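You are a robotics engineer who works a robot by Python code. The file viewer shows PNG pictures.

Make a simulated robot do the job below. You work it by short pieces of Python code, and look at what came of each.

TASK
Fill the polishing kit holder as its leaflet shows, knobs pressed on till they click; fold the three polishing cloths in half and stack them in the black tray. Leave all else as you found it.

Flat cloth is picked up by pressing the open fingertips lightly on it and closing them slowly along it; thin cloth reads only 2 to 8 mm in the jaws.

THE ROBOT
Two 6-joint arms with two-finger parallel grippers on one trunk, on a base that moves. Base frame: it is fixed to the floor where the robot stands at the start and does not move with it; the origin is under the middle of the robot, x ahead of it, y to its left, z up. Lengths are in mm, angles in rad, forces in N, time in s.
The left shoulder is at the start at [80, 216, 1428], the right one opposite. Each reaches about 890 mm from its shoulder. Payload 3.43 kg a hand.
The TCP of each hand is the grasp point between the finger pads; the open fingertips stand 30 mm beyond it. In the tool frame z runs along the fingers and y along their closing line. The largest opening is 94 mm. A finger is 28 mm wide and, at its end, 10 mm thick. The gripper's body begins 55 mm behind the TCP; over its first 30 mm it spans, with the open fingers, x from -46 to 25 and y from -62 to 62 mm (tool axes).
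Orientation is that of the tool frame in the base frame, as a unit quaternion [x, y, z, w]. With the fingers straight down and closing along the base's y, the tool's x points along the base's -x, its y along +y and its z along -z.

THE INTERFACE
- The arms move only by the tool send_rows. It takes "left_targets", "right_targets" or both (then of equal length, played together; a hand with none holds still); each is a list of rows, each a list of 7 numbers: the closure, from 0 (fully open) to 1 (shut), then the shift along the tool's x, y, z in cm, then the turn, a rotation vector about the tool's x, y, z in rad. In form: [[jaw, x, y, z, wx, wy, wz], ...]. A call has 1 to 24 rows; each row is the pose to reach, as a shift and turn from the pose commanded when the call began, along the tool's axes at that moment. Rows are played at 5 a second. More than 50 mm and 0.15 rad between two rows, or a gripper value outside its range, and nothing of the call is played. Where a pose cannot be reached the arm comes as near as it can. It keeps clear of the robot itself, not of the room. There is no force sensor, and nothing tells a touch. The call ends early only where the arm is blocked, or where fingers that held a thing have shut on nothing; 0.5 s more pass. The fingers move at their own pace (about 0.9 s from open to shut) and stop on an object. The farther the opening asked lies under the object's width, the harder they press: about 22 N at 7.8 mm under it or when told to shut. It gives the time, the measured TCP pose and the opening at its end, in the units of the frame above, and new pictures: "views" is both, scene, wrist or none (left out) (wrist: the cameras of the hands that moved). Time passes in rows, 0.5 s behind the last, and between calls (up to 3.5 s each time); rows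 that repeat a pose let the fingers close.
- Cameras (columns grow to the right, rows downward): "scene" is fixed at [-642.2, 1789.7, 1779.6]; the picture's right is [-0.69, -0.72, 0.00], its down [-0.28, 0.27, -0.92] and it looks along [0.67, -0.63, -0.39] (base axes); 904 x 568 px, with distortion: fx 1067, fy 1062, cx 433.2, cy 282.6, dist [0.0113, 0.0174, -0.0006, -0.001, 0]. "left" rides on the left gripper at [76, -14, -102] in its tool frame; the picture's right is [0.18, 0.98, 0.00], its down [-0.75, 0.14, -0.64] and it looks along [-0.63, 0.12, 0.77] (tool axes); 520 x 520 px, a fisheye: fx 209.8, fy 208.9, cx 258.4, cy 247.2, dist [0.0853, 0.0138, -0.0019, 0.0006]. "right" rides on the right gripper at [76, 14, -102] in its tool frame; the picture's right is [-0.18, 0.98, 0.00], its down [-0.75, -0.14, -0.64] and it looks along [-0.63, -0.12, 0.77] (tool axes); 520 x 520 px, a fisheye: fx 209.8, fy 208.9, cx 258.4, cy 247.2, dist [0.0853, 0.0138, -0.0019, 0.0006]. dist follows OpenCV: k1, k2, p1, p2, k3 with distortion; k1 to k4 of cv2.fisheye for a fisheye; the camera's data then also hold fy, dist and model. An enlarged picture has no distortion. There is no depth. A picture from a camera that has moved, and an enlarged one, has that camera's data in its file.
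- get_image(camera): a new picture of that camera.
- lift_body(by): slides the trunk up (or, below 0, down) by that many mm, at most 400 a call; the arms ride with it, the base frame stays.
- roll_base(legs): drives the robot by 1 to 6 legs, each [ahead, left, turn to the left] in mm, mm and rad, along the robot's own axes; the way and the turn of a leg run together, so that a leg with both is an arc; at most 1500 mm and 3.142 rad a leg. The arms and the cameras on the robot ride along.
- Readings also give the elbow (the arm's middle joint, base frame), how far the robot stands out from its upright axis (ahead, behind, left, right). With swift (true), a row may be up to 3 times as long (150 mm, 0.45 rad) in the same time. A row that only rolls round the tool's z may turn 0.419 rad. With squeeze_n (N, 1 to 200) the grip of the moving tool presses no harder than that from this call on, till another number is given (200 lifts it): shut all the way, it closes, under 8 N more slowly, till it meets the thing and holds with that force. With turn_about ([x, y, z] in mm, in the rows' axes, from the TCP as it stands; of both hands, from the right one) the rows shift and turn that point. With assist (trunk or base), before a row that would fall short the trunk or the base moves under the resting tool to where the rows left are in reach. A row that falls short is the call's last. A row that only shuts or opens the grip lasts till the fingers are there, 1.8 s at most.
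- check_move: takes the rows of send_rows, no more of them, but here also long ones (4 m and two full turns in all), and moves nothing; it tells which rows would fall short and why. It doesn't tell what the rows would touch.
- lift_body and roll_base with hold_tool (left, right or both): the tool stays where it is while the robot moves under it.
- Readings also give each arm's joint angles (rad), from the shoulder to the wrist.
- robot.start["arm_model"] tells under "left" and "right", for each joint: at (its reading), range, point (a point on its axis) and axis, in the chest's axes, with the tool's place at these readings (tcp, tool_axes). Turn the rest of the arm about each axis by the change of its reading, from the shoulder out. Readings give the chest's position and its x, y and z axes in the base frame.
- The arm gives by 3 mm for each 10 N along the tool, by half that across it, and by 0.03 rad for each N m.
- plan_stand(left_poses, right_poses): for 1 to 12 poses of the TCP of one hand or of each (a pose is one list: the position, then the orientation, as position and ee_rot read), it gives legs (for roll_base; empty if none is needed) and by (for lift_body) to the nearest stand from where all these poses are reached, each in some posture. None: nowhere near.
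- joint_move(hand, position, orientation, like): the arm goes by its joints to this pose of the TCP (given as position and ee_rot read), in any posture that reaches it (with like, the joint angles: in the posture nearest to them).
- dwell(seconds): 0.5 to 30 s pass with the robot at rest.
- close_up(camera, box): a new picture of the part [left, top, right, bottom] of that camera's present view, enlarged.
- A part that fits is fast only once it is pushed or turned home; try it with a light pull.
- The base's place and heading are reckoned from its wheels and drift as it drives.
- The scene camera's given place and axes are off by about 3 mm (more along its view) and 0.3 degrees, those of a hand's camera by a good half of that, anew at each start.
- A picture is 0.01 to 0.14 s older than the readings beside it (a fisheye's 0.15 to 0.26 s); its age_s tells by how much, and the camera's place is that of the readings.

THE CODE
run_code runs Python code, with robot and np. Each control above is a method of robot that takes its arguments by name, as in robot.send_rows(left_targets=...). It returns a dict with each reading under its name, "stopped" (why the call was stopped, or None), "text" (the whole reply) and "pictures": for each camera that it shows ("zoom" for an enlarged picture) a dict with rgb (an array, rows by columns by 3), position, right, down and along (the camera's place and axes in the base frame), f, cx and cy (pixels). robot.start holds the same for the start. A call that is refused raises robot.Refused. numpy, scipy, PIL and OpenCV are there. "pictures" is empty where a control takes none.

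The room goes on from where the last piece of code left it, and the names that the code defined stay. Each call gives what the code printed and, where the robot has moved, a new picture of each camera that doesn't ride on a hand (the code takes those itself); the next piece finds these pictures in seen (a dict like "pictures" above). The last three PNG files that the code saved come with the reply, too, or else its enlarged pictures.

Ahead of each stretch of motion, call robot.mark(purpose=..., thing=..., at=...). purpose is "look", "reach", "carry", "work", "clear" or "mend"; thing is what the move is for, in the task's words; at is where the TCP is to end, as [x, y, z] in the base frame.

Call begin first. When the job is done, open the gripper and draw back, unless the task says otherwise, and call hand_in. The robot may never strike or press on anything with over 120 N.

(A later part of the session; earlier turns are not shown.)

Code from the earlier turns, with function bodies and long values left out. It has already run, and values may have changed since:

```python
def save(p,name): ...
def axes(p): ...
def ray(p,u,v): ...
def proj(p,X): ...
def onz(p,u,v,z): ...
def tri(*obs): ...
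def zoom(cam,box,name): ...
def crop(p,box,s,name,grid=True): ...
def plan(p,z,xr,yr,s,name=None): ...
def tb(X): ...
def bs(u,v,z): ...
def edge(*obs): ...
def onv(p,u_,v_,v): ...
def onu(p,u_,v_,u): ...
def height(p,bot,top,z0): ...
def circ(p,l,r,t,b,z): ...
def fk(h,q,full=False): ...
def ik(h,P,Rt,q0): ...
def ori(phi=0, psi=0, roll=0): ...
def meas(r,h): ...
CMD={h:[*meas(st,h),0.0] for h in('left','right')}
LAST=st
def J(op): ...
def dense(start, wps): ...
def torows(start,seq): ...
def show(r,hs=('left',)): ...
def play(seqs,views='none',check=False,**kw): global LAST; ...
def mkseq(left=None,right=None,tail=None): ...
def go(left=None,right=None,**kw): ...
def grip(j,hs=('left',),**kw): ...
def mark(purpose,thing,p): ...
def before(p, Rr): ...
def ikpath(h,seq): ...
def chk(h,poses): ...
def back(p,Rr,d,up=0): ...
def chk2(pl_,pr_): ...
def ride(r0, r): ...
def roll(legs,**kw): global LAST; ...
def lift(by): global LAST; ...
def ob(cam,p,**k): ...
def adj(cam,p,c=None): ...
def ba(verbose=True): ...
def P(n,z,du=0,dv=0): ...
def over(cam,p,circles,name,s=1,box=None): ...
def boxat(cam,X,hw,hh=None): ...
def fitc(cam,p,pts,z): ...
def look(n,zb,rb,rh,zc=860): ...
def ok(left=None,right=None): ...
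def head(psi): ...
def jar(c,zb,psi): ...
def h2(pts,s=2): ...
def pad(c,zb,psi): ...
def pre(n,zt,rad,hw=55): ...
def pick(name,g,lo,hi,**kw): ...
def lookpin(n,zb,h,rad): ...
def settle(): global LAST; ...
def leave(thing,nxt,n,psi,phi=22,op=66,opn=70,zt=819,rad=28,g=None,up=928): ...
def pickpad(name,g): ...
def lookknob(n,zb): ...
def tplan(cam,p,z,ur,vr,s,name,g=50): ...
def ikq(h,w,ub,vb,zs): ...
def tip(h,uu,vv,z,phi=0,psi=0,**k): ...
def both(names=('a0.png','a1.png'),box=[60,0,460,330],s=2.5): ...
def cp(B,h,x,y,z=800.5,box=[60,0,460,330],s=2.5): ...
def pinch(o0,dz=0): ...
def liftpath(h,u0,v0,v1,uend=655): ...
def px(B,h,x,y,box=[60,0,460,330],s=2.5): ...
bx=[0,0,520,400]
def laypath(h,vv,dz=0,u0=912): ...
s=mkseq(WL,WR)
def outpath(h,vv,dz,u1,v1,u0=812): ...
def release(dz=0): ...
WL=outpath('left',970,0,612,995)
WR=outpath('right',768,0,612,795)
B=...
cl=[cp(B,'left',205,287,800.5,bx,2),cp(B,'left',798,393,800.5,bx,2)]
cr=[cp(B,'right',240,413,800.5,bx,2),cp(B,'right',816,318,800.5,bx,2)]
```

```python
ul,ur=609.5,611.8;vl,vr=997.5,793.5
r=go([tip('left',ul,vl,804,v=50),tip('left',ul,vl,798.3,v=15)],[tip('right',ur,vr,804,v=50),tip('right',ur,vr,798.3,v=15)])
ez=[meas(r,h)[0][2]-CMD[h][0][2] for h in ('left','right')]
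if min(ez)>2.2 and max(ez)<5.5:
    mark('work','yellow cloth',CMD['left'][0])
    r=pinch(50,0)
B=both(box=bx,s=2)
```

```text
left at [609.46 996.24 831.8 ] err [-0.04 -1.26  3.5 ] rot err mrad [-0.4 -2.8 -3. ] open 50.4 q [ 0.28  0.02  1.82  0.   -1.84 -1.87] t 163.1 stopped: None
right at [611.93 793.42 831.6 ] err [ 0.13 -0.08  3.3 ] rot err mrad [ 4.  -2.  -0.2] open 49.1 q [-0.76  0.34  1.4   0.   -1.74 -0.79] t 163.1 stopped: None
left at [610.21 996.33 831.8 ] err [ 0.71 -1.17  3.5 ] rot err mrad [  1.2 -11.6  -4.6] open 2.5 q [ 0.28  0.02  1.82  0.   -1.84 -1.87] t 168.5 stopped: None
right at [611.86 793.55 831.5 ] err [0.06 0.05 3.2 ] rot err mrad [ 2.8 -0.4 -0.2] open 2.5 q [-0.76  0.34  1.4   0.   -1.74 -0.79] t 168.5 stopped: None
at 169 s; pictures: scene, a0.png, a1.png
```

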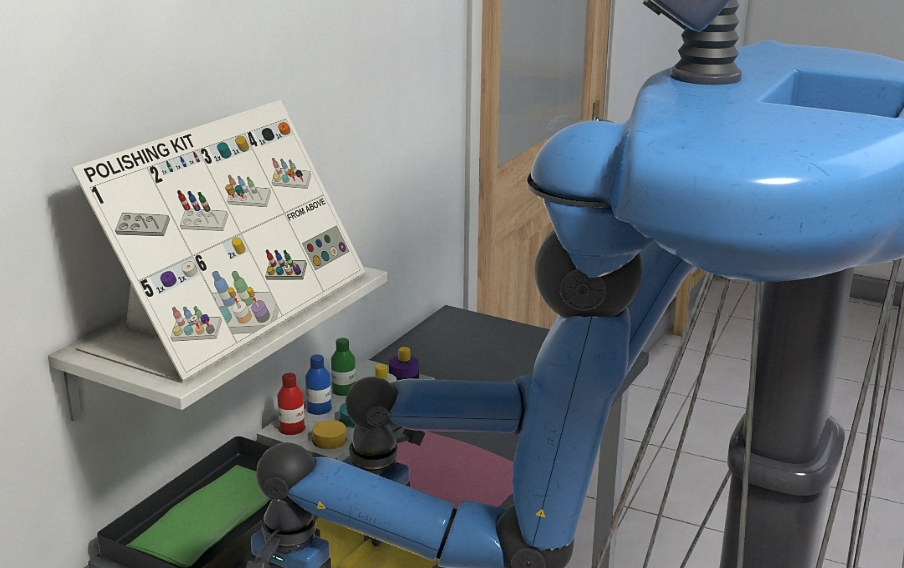

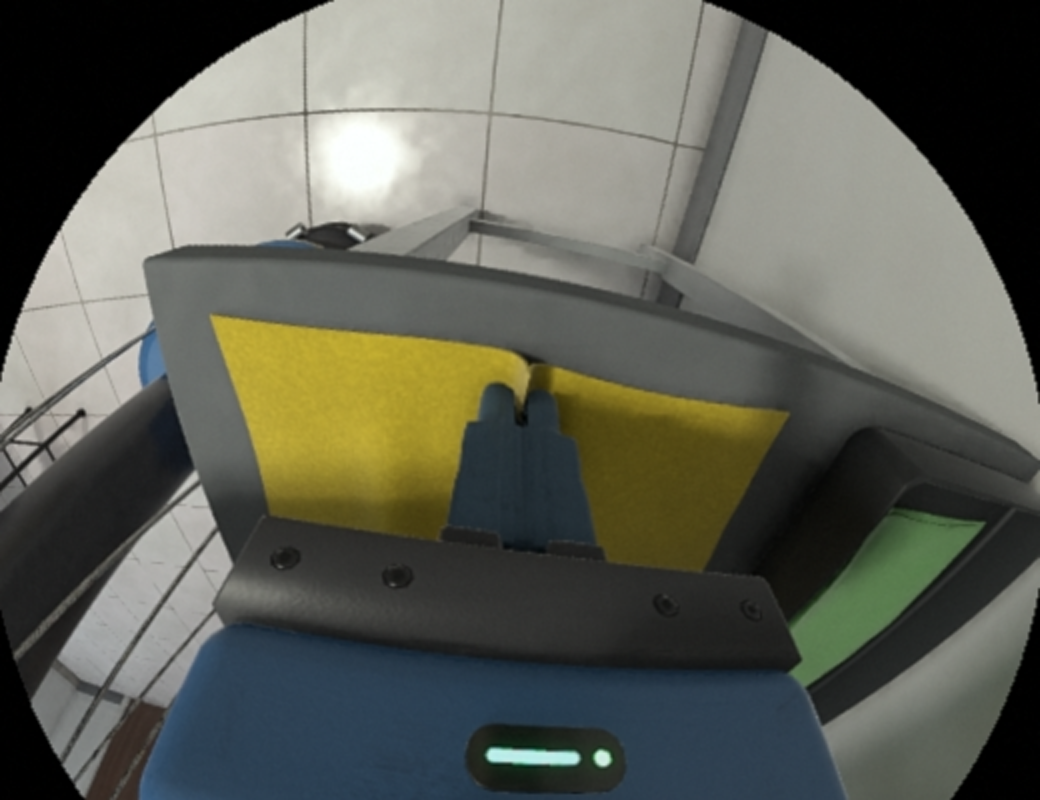

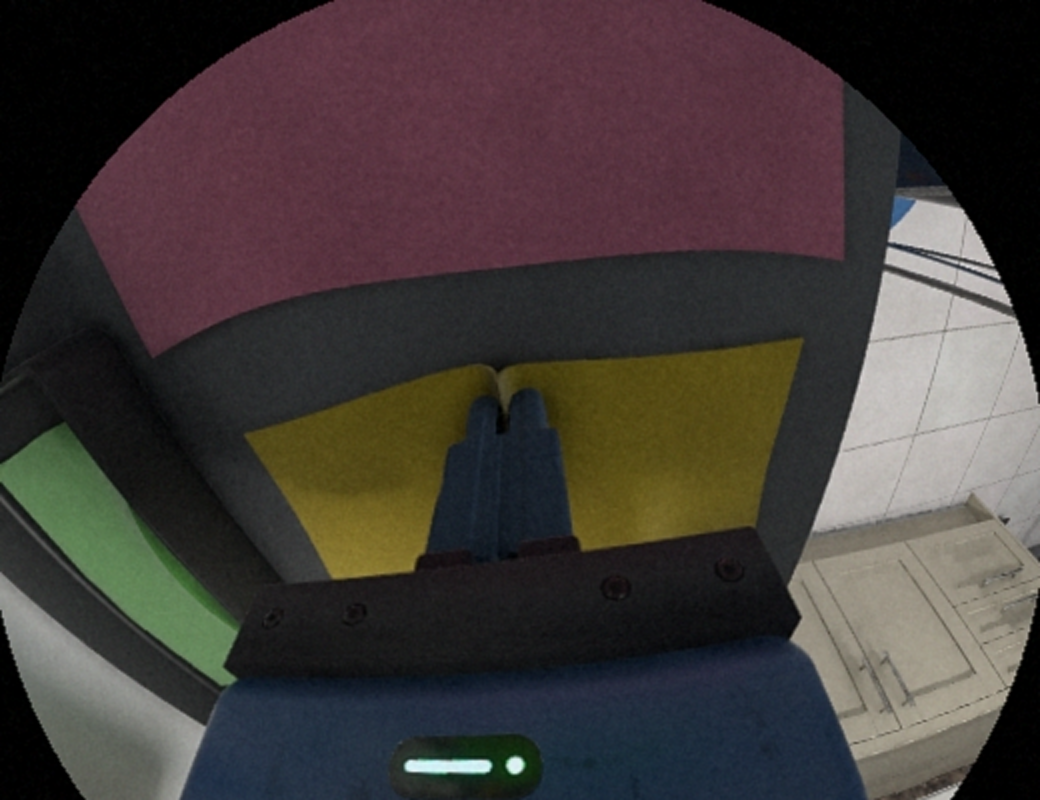

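```python
print([cp(B,'left',211,316,800.5,bx,2),cp(B,'left',790,412,800.5,bx,2)],[cp(B,'right',245,435,800.5,bx,2),cp(B,'right',803,338,800.5,bx,2)])
def carry(h,u0,v0,sp,vt,dz,ut=910):
    return [tip(h,u0,v0,835,6,v=70,r=15,j=1),tip(h,u0+4,v0+sp,910,28,v=130,r=25),tip(h,675,(v0+sp)*.6+vt*.4,964,46,v=150,r=40),tip(h,790,vt,964,56,v=150,r=40),tip(h,ut,vt,924+dz,58,v=110)]
def lay(h,vt,dz,ut=910):
    return [tip(h,ut-12,vt,902+dz,56,v=50,r=10),tip(h,ut-72,vt,843+dz,42,v=70,r=15),tip(h,ut-100,vt,812+dz,29,v=60)]
WL=carry('left',ul,vl,1.3,969.8,5);WR=carry('right',ur,vr,-1.3,762.8,5)
if ok(WL,WR):
    mark('carry','yellow cloth',lay('left',969.8,5)[-1]['p'])
    r=go(WL,WR)
    B=both(box=bx,s=2)
    z=zoom('scene',[80,400,350,568],'a2.png')
```

```text
[array([ 498.23, 1025.09,  800.5 ]), array([ 716.38, 1024.1 ,  800.5 ])] [array([721.  , 774.95, 800.5 ]), array([504.14, 774.5 , 800.5 ])]
left at [885.53 967.74 946.8 ] err [ 0.97 -2.06  1.9 ] rot err mrad [-2.2  0.3 -7.8] open 2.5 q [ 0.15  0.29  1.54  0.21 -0.84 -1.81] t 173.2 stopped: None
right at [885.67 763.   946.  ] err [1.11 0.2  1.1 ] rot err mrad [-6.2  3.4  6. ] open 2.5 q [-0.58  0.52  1.18 -0.66 -0.9  -0.78] t 173.2 stopped: None
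at 174 s; pictures: scene, a0.png, a1.png, a2.png
```

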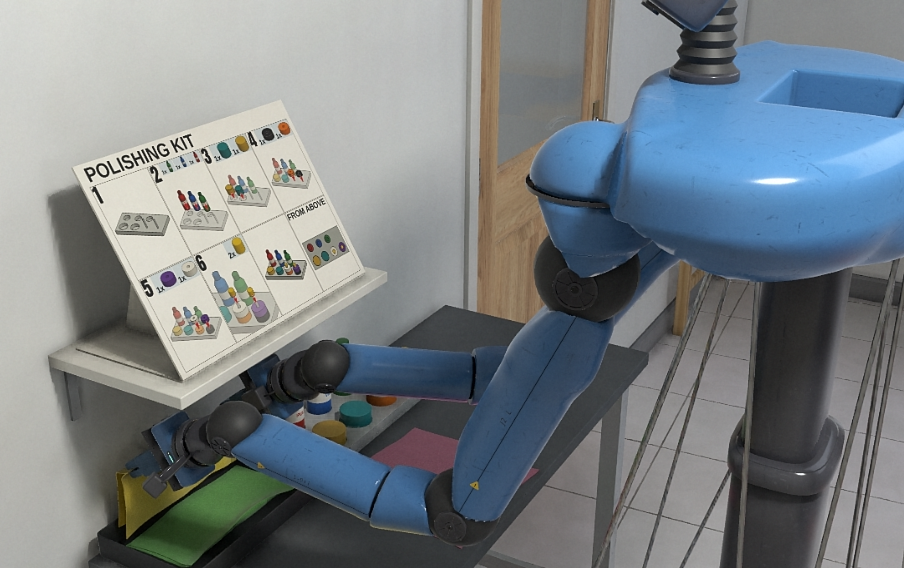

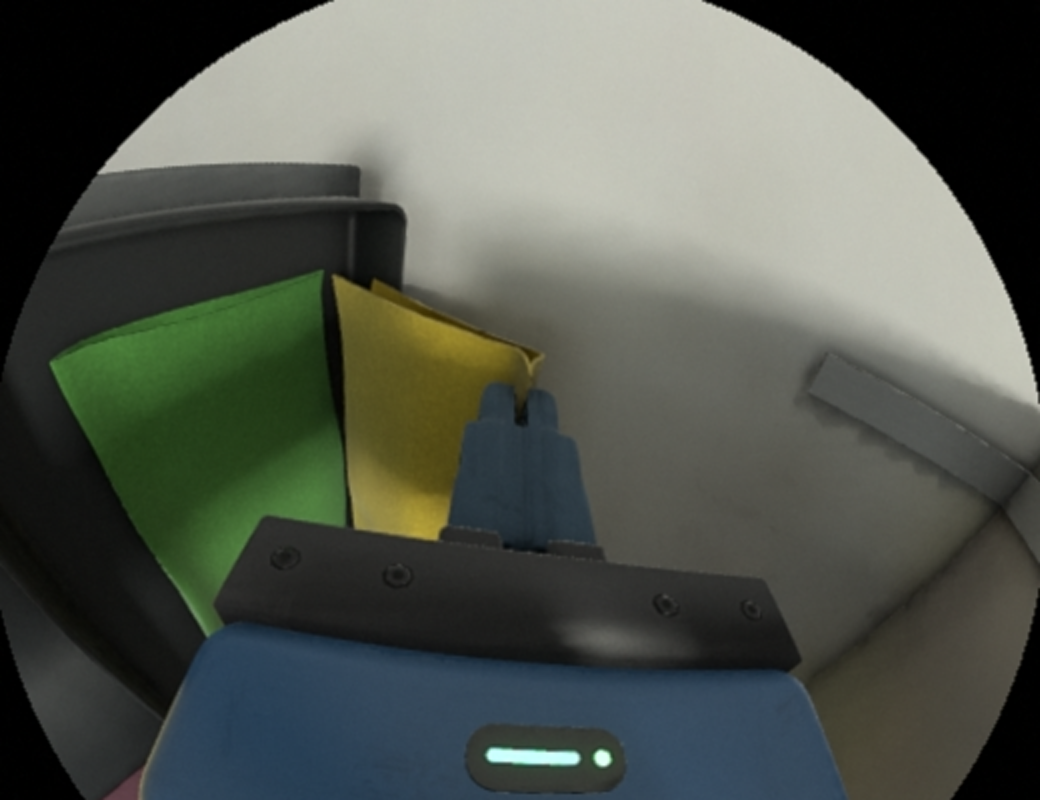

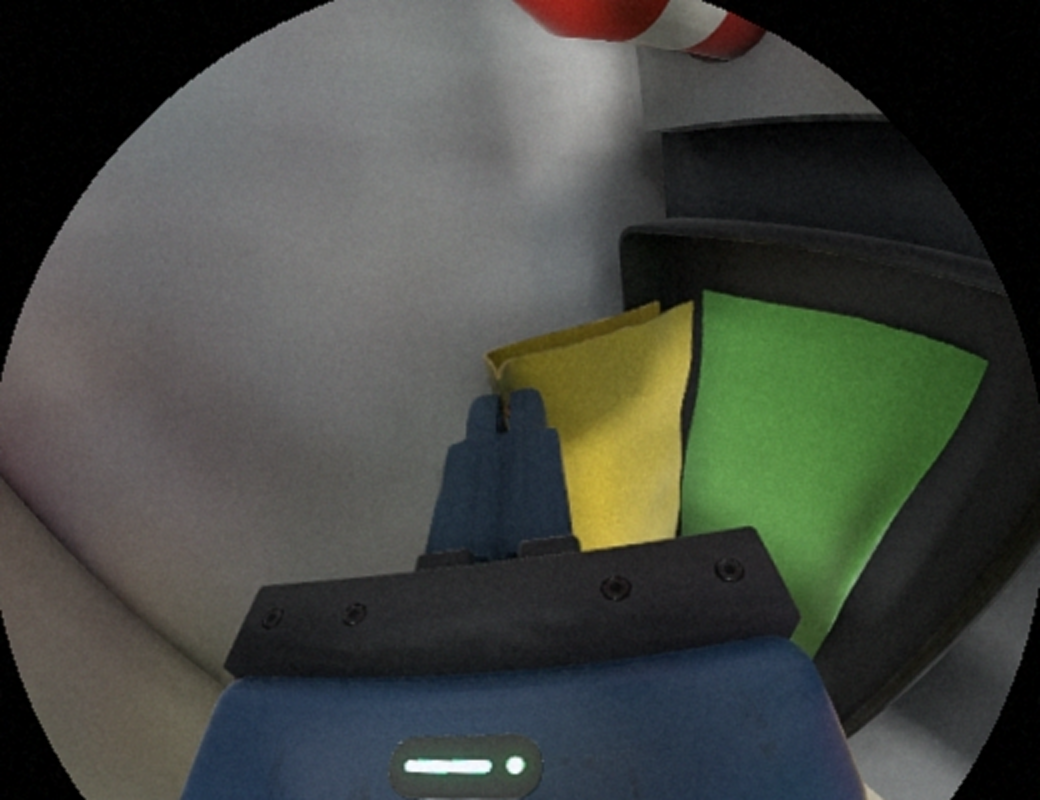

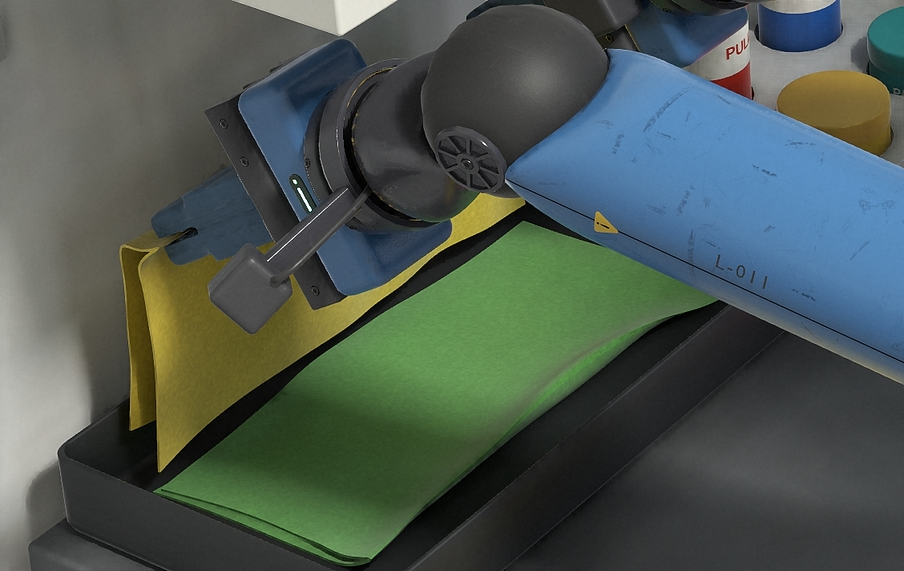

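```python
for a,b in [((332,275),(159,471)),((373,280),(130,430))]:
    X,res=tri(px(B,'left',*a,bx,2),(adj('s',z),*b));print(tb(X),res)
WL=[tip('left',905,970.5,921,58,v=50,r=5)]+lay('left',970.5,5);WR=[tip('right',905,763.3,921,58,v=50,r=5)]+lay('right',763.3,5)
if ok(WL,WR):
    r=go(WL,WR)
    B=both(box=bx,s=2)
    z=zoom('scene',[80,400,350,568],'a2.png')
```

```text
[916.37 997.08 819.94] [0.1, 0.1]
[930.94 995.87 834.34] [1.7, 1.7]
left at [795.26 968.26 844.8 ] err [-0.2  -2.24  1.56] rot err mrad [-3.  -0.  -6.3] open 2.5 q [ 0.16  0.23  1.52  0.1  -1.25 -1.76] t 178.6 stopped: None
right at [795.23 763.67 843.8 ] err [-0.22  0.37  0.56] rot err mrad [-0.5  0.7  1.7] open 2.5 q [-0.6   0.48  1.14 -0.31 -1.22 -0.9 ] t 178.6 stopped: None
at 179 s; pictures: scene, a0.png, a1.png, a2.png
```

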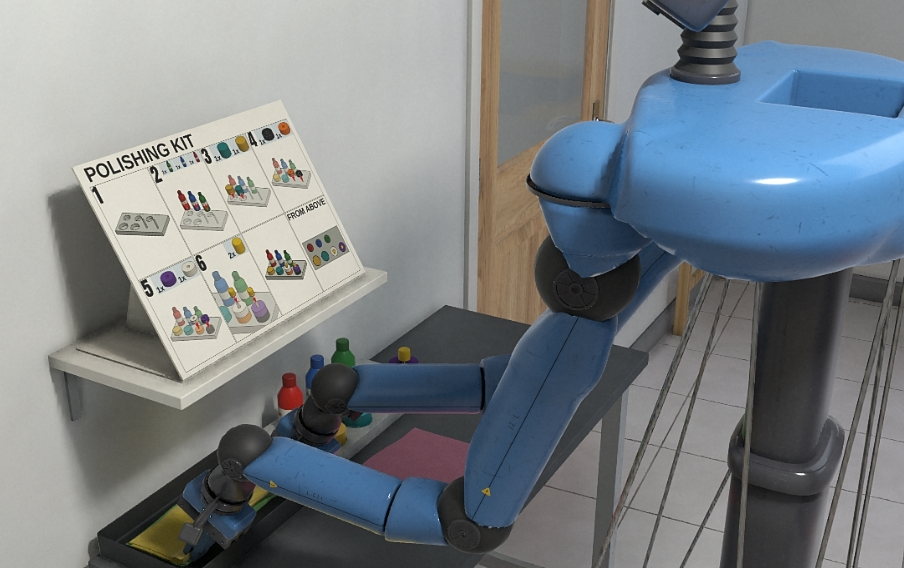

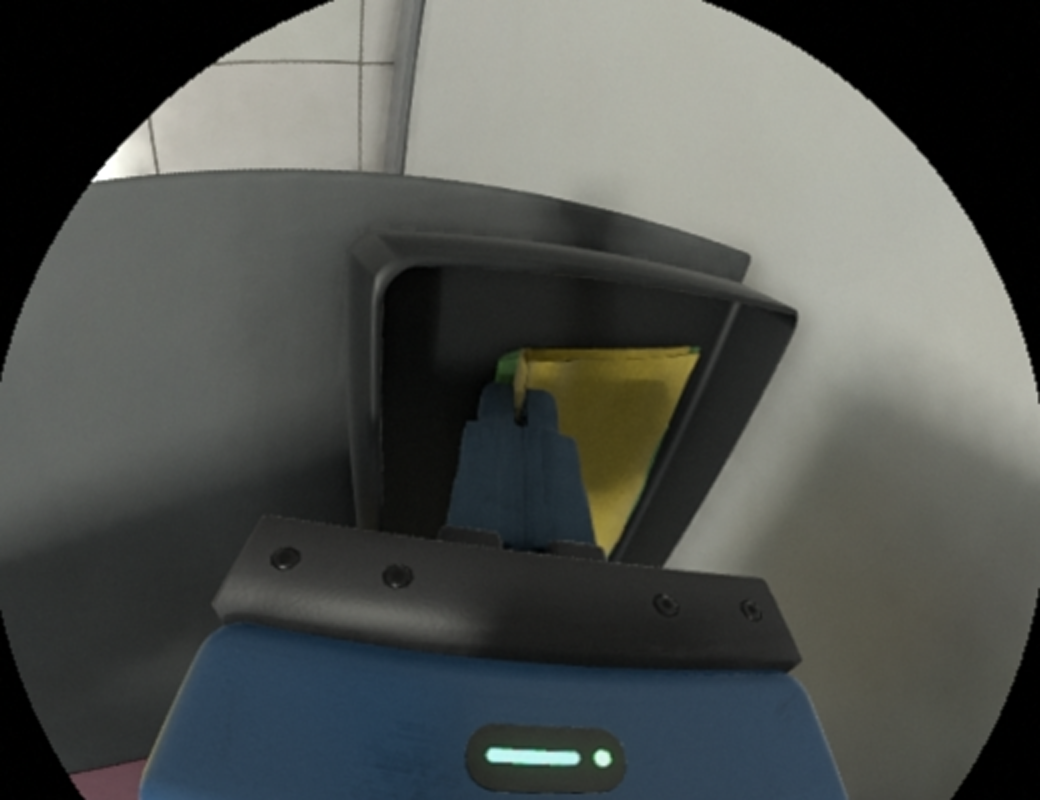

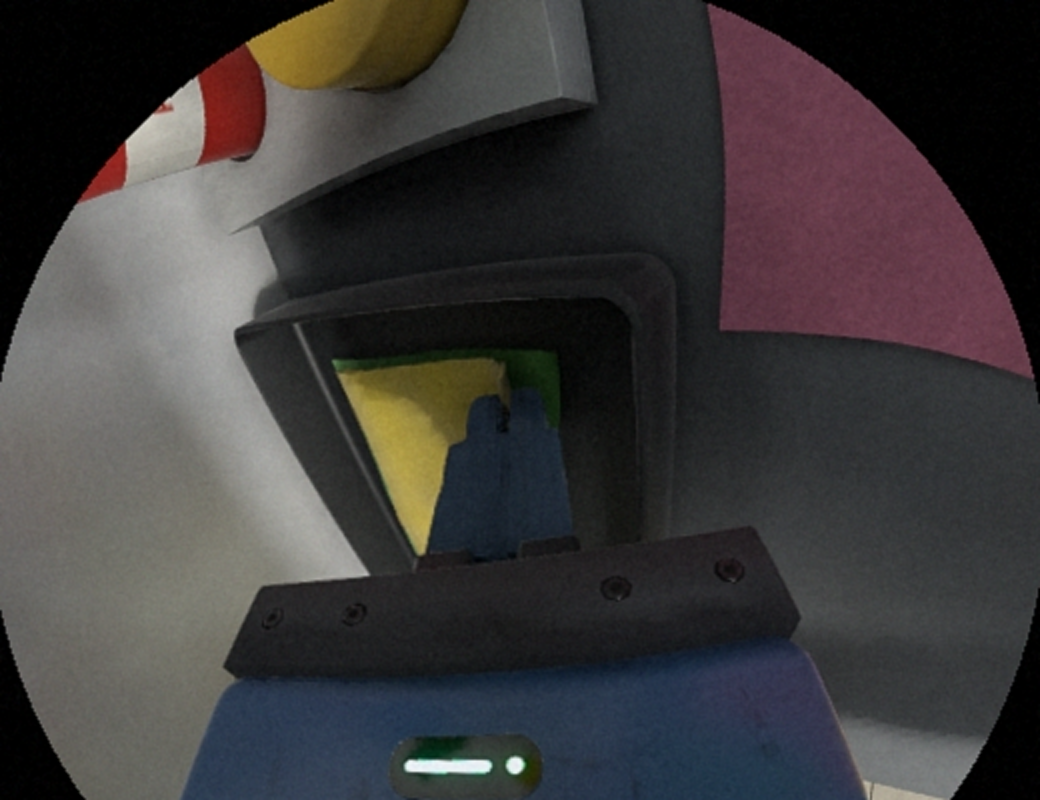

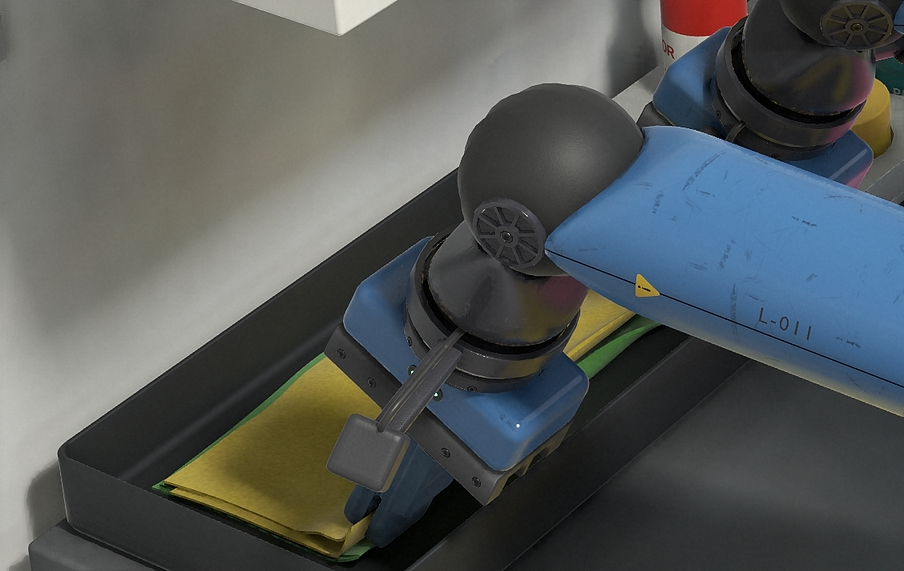

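```python
def outpath(h,vv,dz,u1,v1,psi,u0=810):
    return [tip(h,u0-8,vv,822+dz,28,v=40,r=5,j=J(18)),tip(h,u0-25,vv,875,25,v=120,r=20,j=J(20)),tip(h,690,vv*.65+v1*.35,875,17,v=220,r=60,j=J(45)),tip(h,u1,v1,822,0,psi,v=200,j=J(50))]
WL=outpath('left',970.5,5,617,714,-2.9);WR=outpath('right',763.3,5,607,511,-2.9)
if ok(WL,WR):
    mark('clear','yellow cloth',WL[1]['p'])
    release()
    mark('reach','pink cloth',(617,714,829))
    r=go(WL,WR);show(settle(),('left','right'))
    B=both(box=bx,s=2)
    z=zoom('scene',[80,400,350,568],'a2.png')
```

```text
left at [795.77 968.94 845.9 ] err [ 0.32 -1.56  1.16] rot err mrad [-3.  -0.  -6.3] open 17.4 q [ 0.16  0.24  1.52  0.1  -1.26 -1.77] t 179.9 stopped: None
right at [796.1  763.42 845.3 ] err [0.64 0.12 0.56] rot err mrad [-0.5  0.7  1.7] open 17.4 q [-0.6   0.48  1.15 -0.3  -1.22 -0.9 ] t 179.9 stopped: None
left at [616.44 713.25 852.7 ] err [-0.56 -0.75  0.7 ] rot err mrad [-0.5 -2.8 -2.4] open 50.6 q [-0.49  0.12  1.77 -0.   -1.89 -1.16] t 182.8 stopped: None
right at [607.64 510.7  853.2 ] err [ 0.64 -0.3   1.2 ] rot err mrad [-0.5 -2.8  2. ] open 50.6 q [-0.13 -0.03  1.95  0.   -1.92 -1.37] t 182.8 stopped: None
left at [616.51 713.12 852.8 ] err [-0.49 -0.88  0.8 ] rot err mrad [-0.5 -2.8 -2.4] open 50.6 q [-0.49  0.12  1.77 -0.   -1.89 -1.16] t 183.3 stopped: None
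right at [607.67 510.79 853.2 ] err [ 0.67 -0.21  1.2 ] rot err mrad [-0.5 -2.8  2. ] open 50.6 q [-0.13 -0.03  1.95 -0.   -1.92 -1.37] t 183.3 stopped: None
at 183 s; pictures: scene, a0.png, a1.png, a2.png
```

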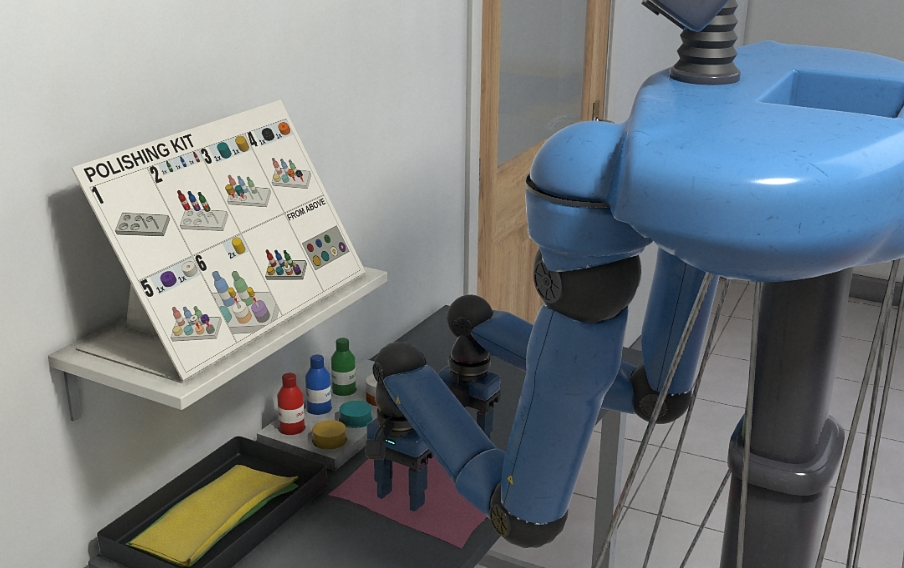

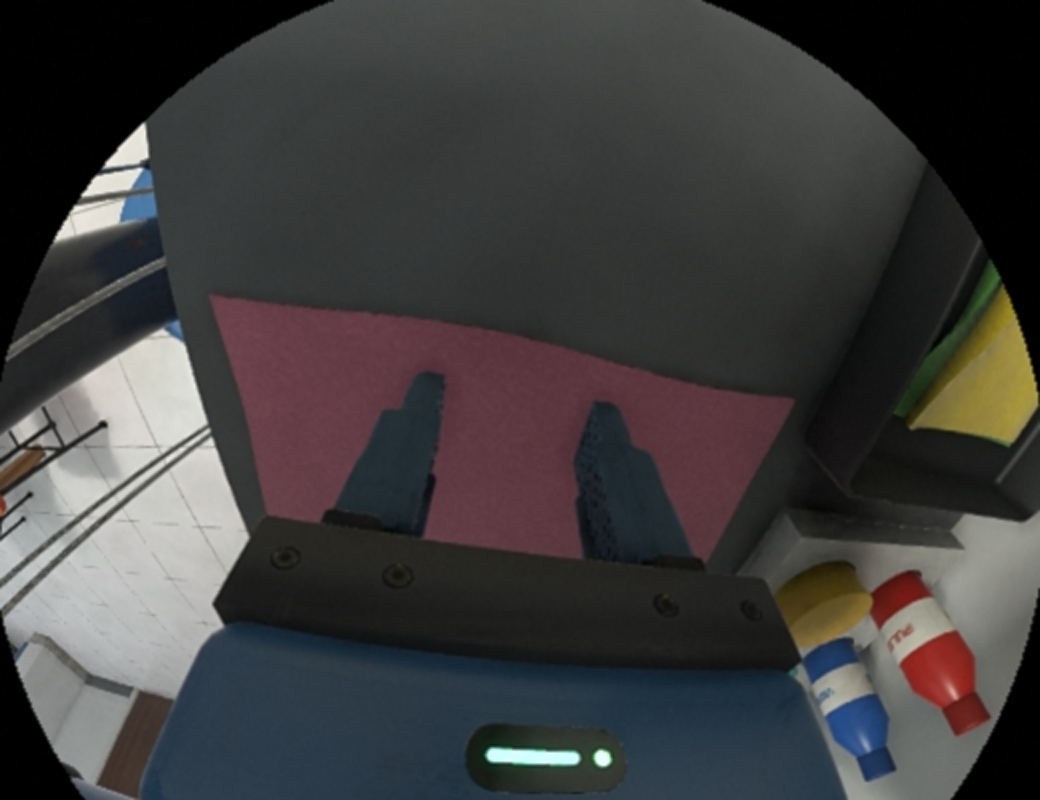

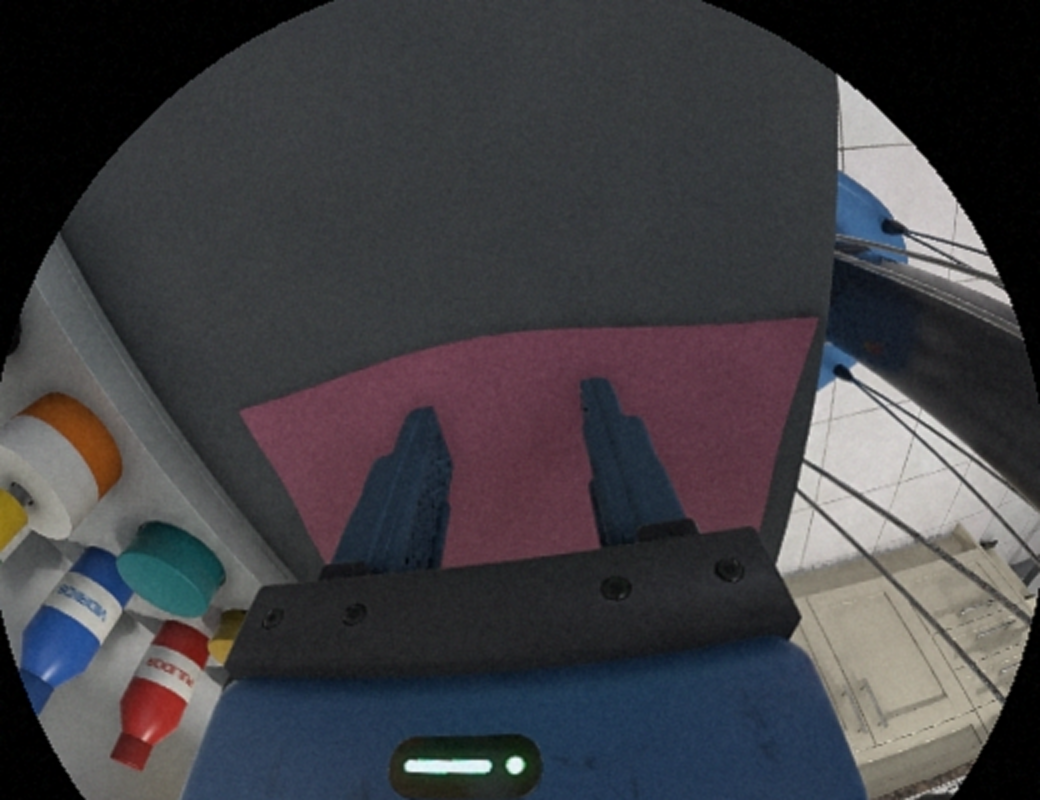

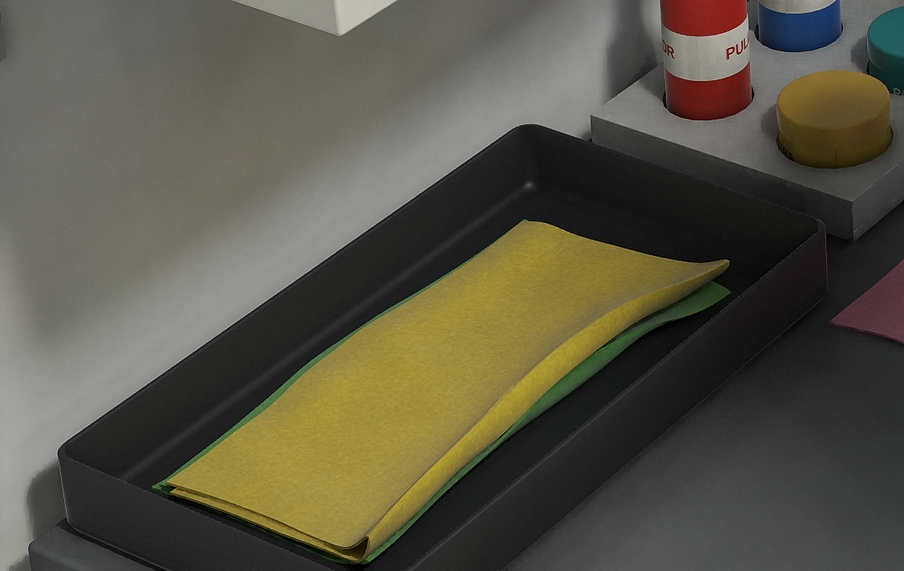

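```python
z1=zoom('scene',[190,450,320,532],'a0.png')
z2=zoom('scene',[130,495,246,568],'a1.png')
l=zoom('left',[445,130,505,230],'a2.png');print(l['f'])
```

```text
254.6
at 183 s; pictures: a0.png, a1.png, a2.png
```

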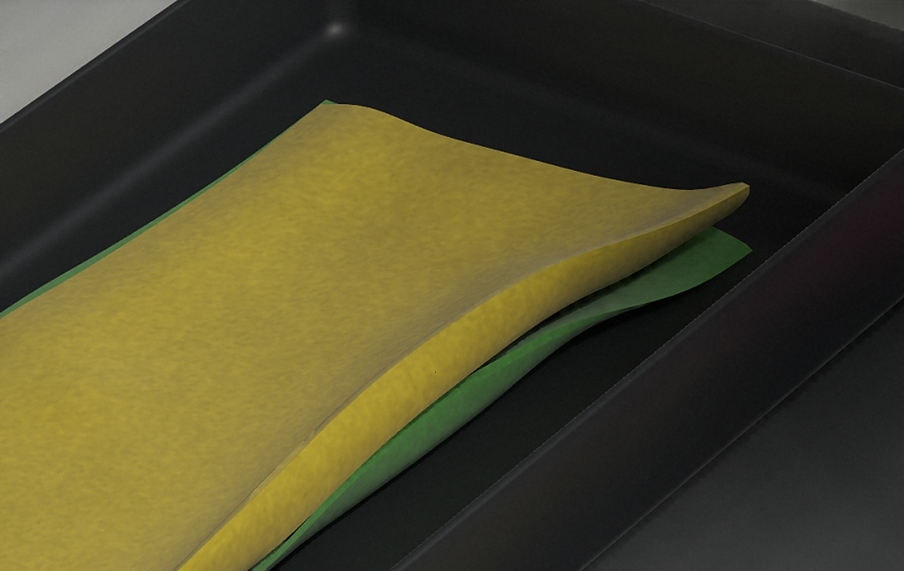

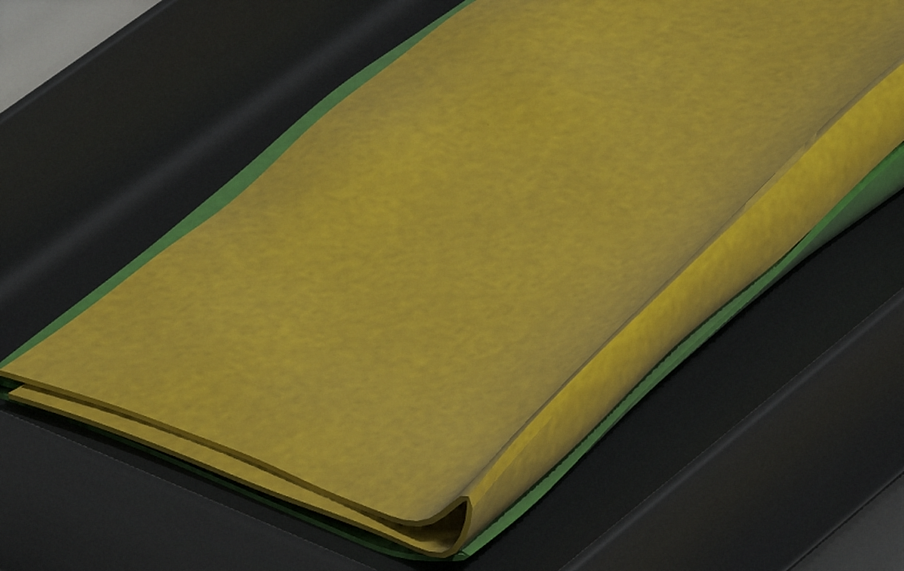

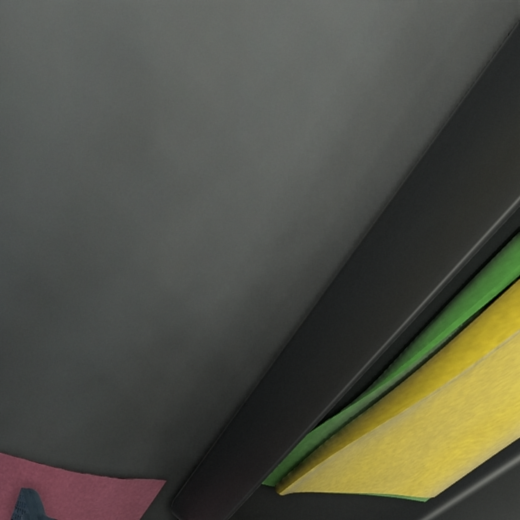

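```python
cl=[cp(B,'left',210,295,800.5,bx,2),cp(B,'left',794,399,800.5,bx,2)];cr=[cp(B,'right',240,411,800.5,bx,2),cp(B,'right',818,318,800.5,bx,2)]
ml=(cl[0]+cl[1])/2;mr=(cr[0]+cr[1])/2;el=cp(B,'left',520,337,800.5,bx,2);er=cp(B,'right',505,334,800.5,bx,2)
print(cl,cr,ml,mr,el,er)
sl=(ml[0]-mr[0])/(ml[1]-mr[1])
vl,vr=el[1]-25.5+.8,er[1]+25.5+.2
ul=ml[0]+sl*(vl-ml[1])+.9;ur=mr[0]+sl*(vr-mr[1])-.2;print(ul,vl,ur,vr)
PS=-2.9
r=go([tip('left',ul,vl,804,0,PS,v=50),tip('left',ul,vl,798.4,0,PS,v=15)],[tip('right',ur,vr,804,0,PS,v=50),tip('right',ur,vr,798,0,PS,v=15)])
ez=[meas(r,h)[0][2]-CMD[h][0][2] for h in ('left','right')]
if min(ez)>2.2 and max(ez)<5.5:
    mark('work','pink cloth',CMD['left'][0])
    r=pinch(50,0)
B=both(box=bx,s=2)
```

```text
[array([491.02, 749.25, 800.5 ]), array([740.25, 733.82, 800.5 ])] [array([731.36, 483.13, 800.5 ]), array([478.46, 498.81, 800.5 ])] [615.63 741.53 800.5 ] [604.91 490.97 800.5 ] [615.19 739.14 800.5 ] [605.27 484.   800.5 ]
615.3743857801041 714.4394576134789 605.5126928721487 509.69900201799607
left at [614.82 713.41 831.9 ] err [-0.55 -1.03  3.5 ] rot err mrad [ 1.8 -6.  -5.2] open 49.4 q [-0.49  0.11  1.72 -0.   -1.83 -1.16] t 185.6 stopped: None
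right at [605.46 509.67 831.6 ] err [-0.05 -0.03  3.6 ] rot err mrad [0.5 2.8 2. ] open 48.5 q [-0.13 -0.04  1.9   0.   -1.85 -1.37] t 185.6 stopped: None
left at [614.93 713.06 832.3 ] err [-0.44 -1.38  3.9 ] rot err mrad [-4.2 -7.9 -5.2] open 2.5 q [-0.49  0.11  1.72  0.   -1.82 -1.16] t 189.3 stopped: None
right at [605.9  509.75 831.5 ] err [0.39 0.05 3.5 ] rot err mrad [-0.5 -2.8  2. ] open 2.5 q [-0.13 -0.05  1.9   0.   -1.85 -1.37] t 189.3 stopped: None
at 189 s; pictures: scene, a0.png, a1.png
```

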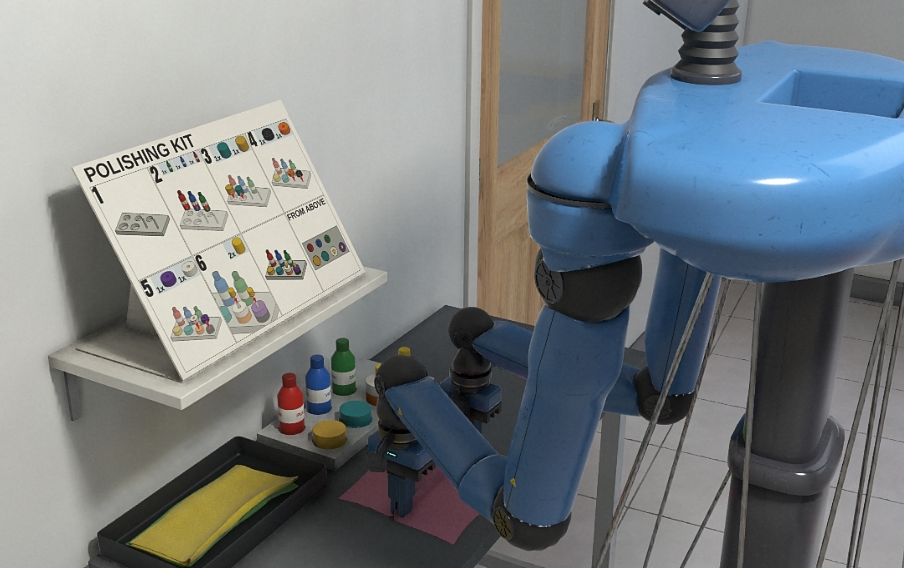

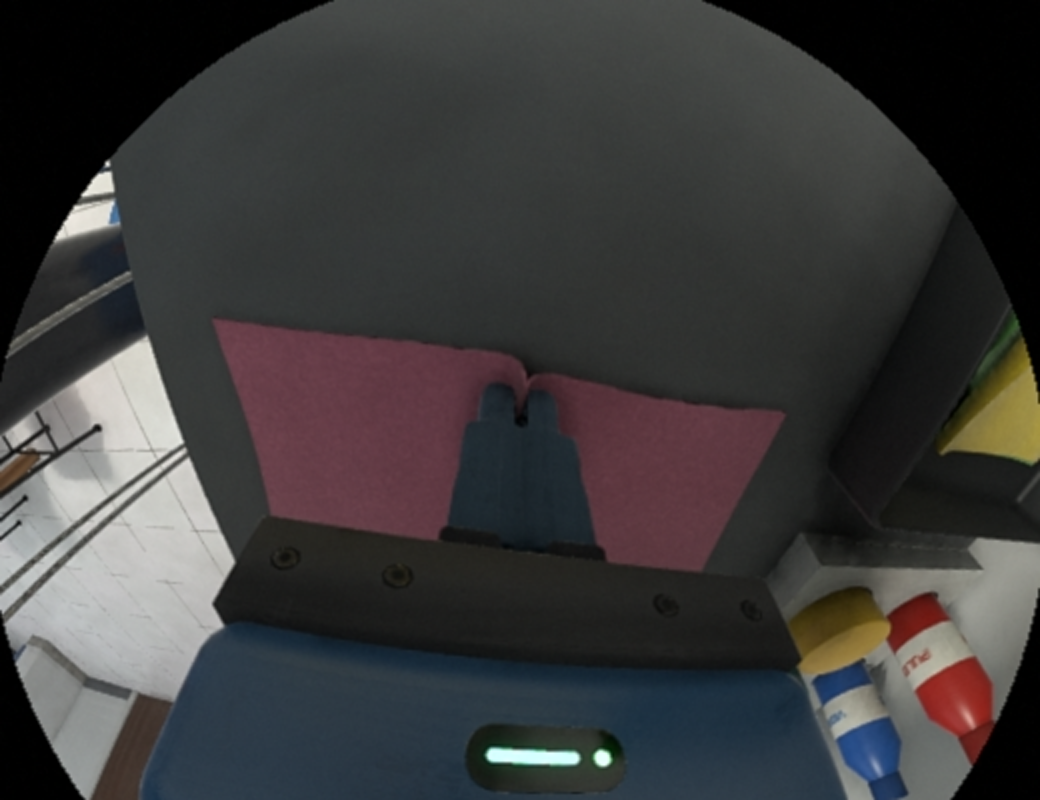

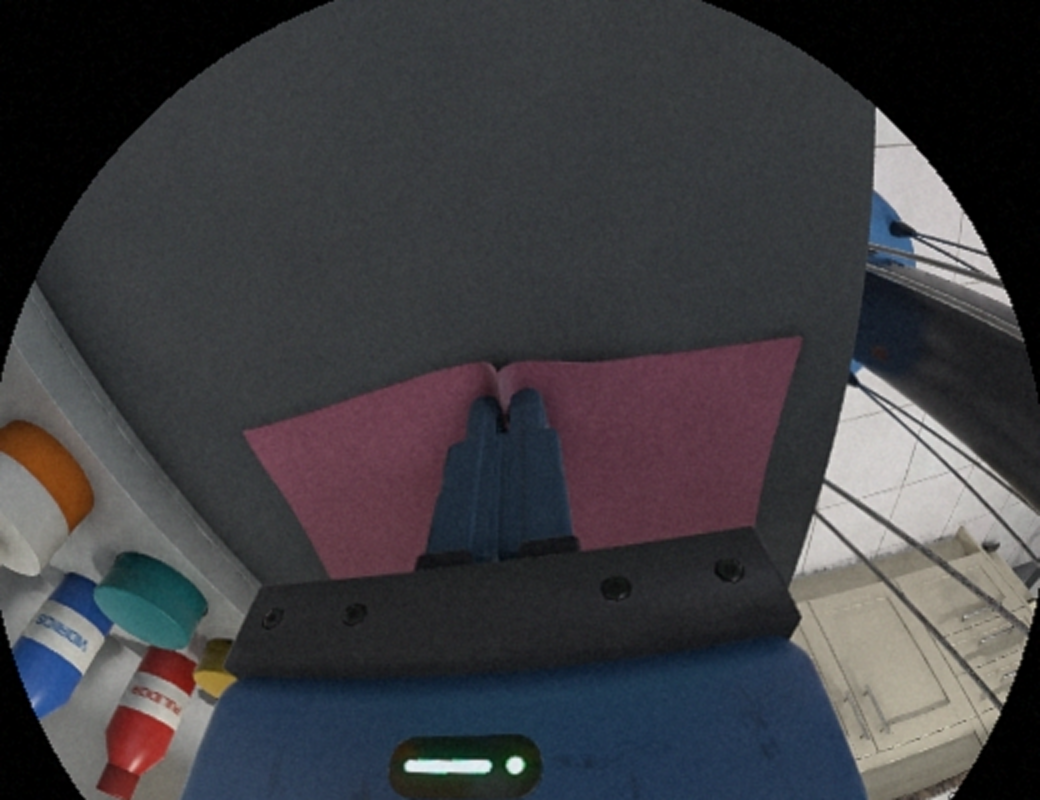

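```python
def carry2(h,u0,v0,sp,vt,dz):
    return [tip(h,u0,v0,835,6,PS,v=70,r=15,j=1),tip(h,u0+5,v0+sp,910,28,PS,v=130,r=25),tip(h,668,v0+sp+(vt-v0)*.35,964,45,v=170,r=50),tip(h,725,vt,967,52,v=200,r=50),tip(h,825,vt,967,57,v=150,r=30),tip(h,909,vt,924+dz,58,v=110)]
WL=carry2('left',ul,vl,1,970,10);WR=carry2('right',ur,vr,-1,762.5,10)
s=mkseq(WL,WR)
for h in s:
    o=ikpath(h,s[h]);print(h,len(o),min(x[2] for x in o),min(np.hypot(max(0,728-x[4][0]),max(0,1112-x[4][2])) for x in o))
if ok(WL,WR):
    mark('carry','pink cloth',lay('left',970,10)[-1]['p'])
    r=go(WL,WR)
    B=both(box=bx,s=2)
    z=zoom('scene',[80,400,350,568],'a2.png')
```

```text
left 23 0.16972247478833347 56.4818292092306
right 23 0.15659212946995216 56.49299377438183
left at [883.69 967.86 952.4 ] err [ 0.13 -2.14  2.5 ] rot err mrad [ 2.7 -0.4 -5.1] open 2.5 q [ 0.15  0.28  1.56  0.2  -0.85 -1.8 ] t 194.5 stopped: None
right at [883.5 762.7 951. ] err [-0.06  0.2   1.1 ] rot err mrad [1.2 5.6 5. ] open 2.5 q [-0.58  0.52  1.2  -0.65 -0.91 -0.79] t 194.5 stopped: None
at 195 s; pictures: scene, a0.png, a1.png, a2.png
```

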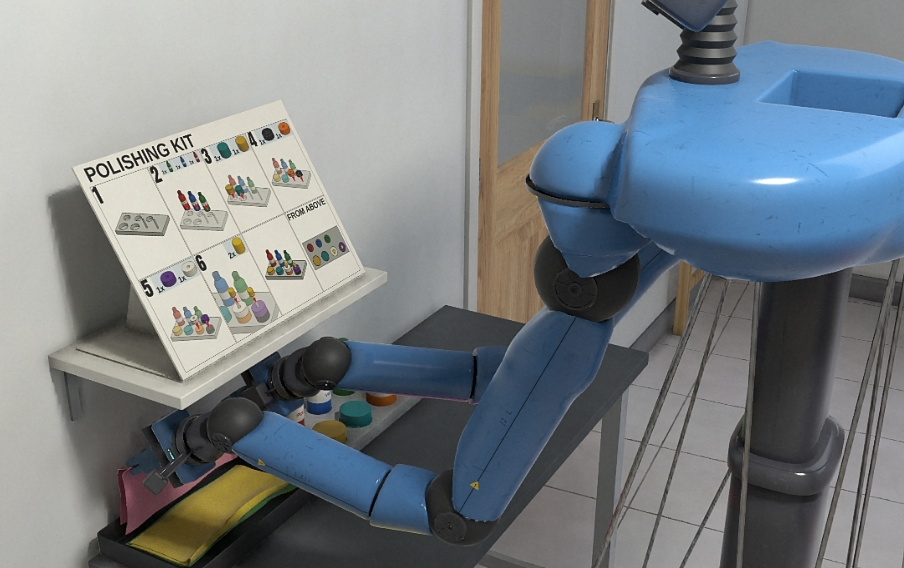

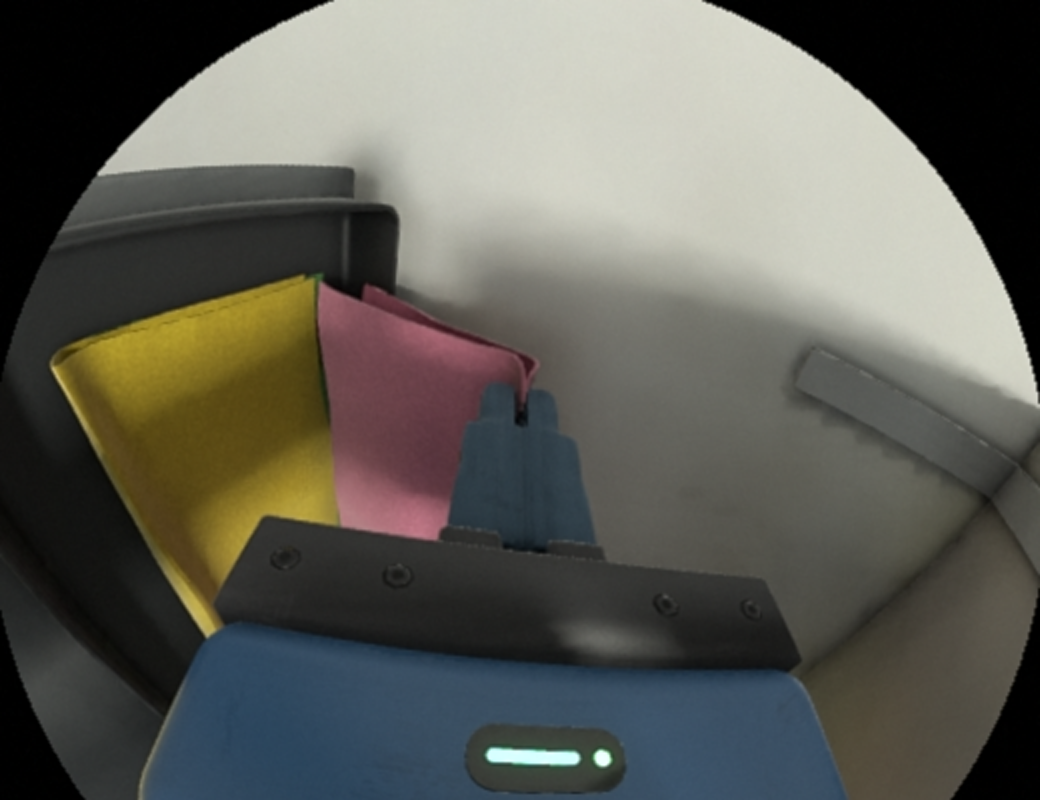

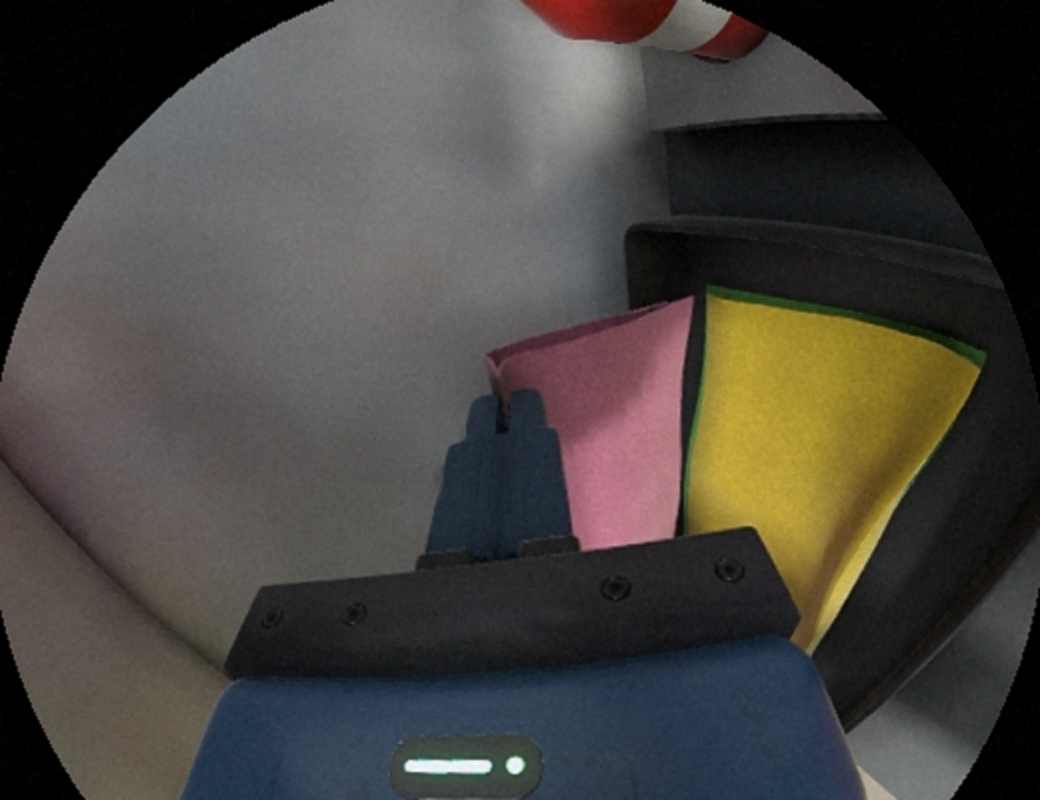

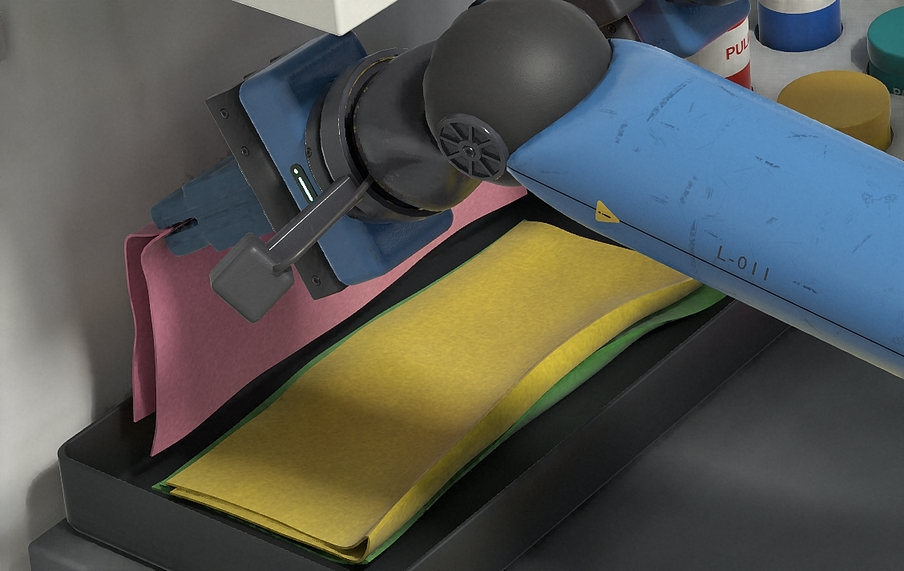

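```python
def lay3(h,vt): return [tip(h,904,vt,925,58,v=50,r=5),tip(h,896,vt,910,56,v=50,r=10),tip(h,836,vt,851,42,v=70,r=15),tip(h,806,vt,819,29,v=60)]
WL=lay3('left',970.5);WR=lay3('right',763)
if ok(WL,WR):
    r=go(WL,WR)
    B=both(box=bx,s=2)
    z=zoom('scene',[80,400,350,568],'a2.png')
```

```text
left at [791.61 968.59 847.2 ] err [ 0.15 -1.91  1.96] rot err mrad [-1.5 -9.2 -5.6] open 2.5 q [ 0.16  0.22  1.54  0.1  -1.26 -1.77] t 199.4 stopped: None
right at [791.74 763.13 845.9 ] err [0.29 0.13 0.66] rot err mrad [-1.3  2.5 -0.1] open 2.5 q [-0.6   0.47  1.16 -0.31 -1.23 -0.9 ] t 199.4 stopped: None
at 199 s; pictures: scene, a0.png, a1.png, a2.png
```

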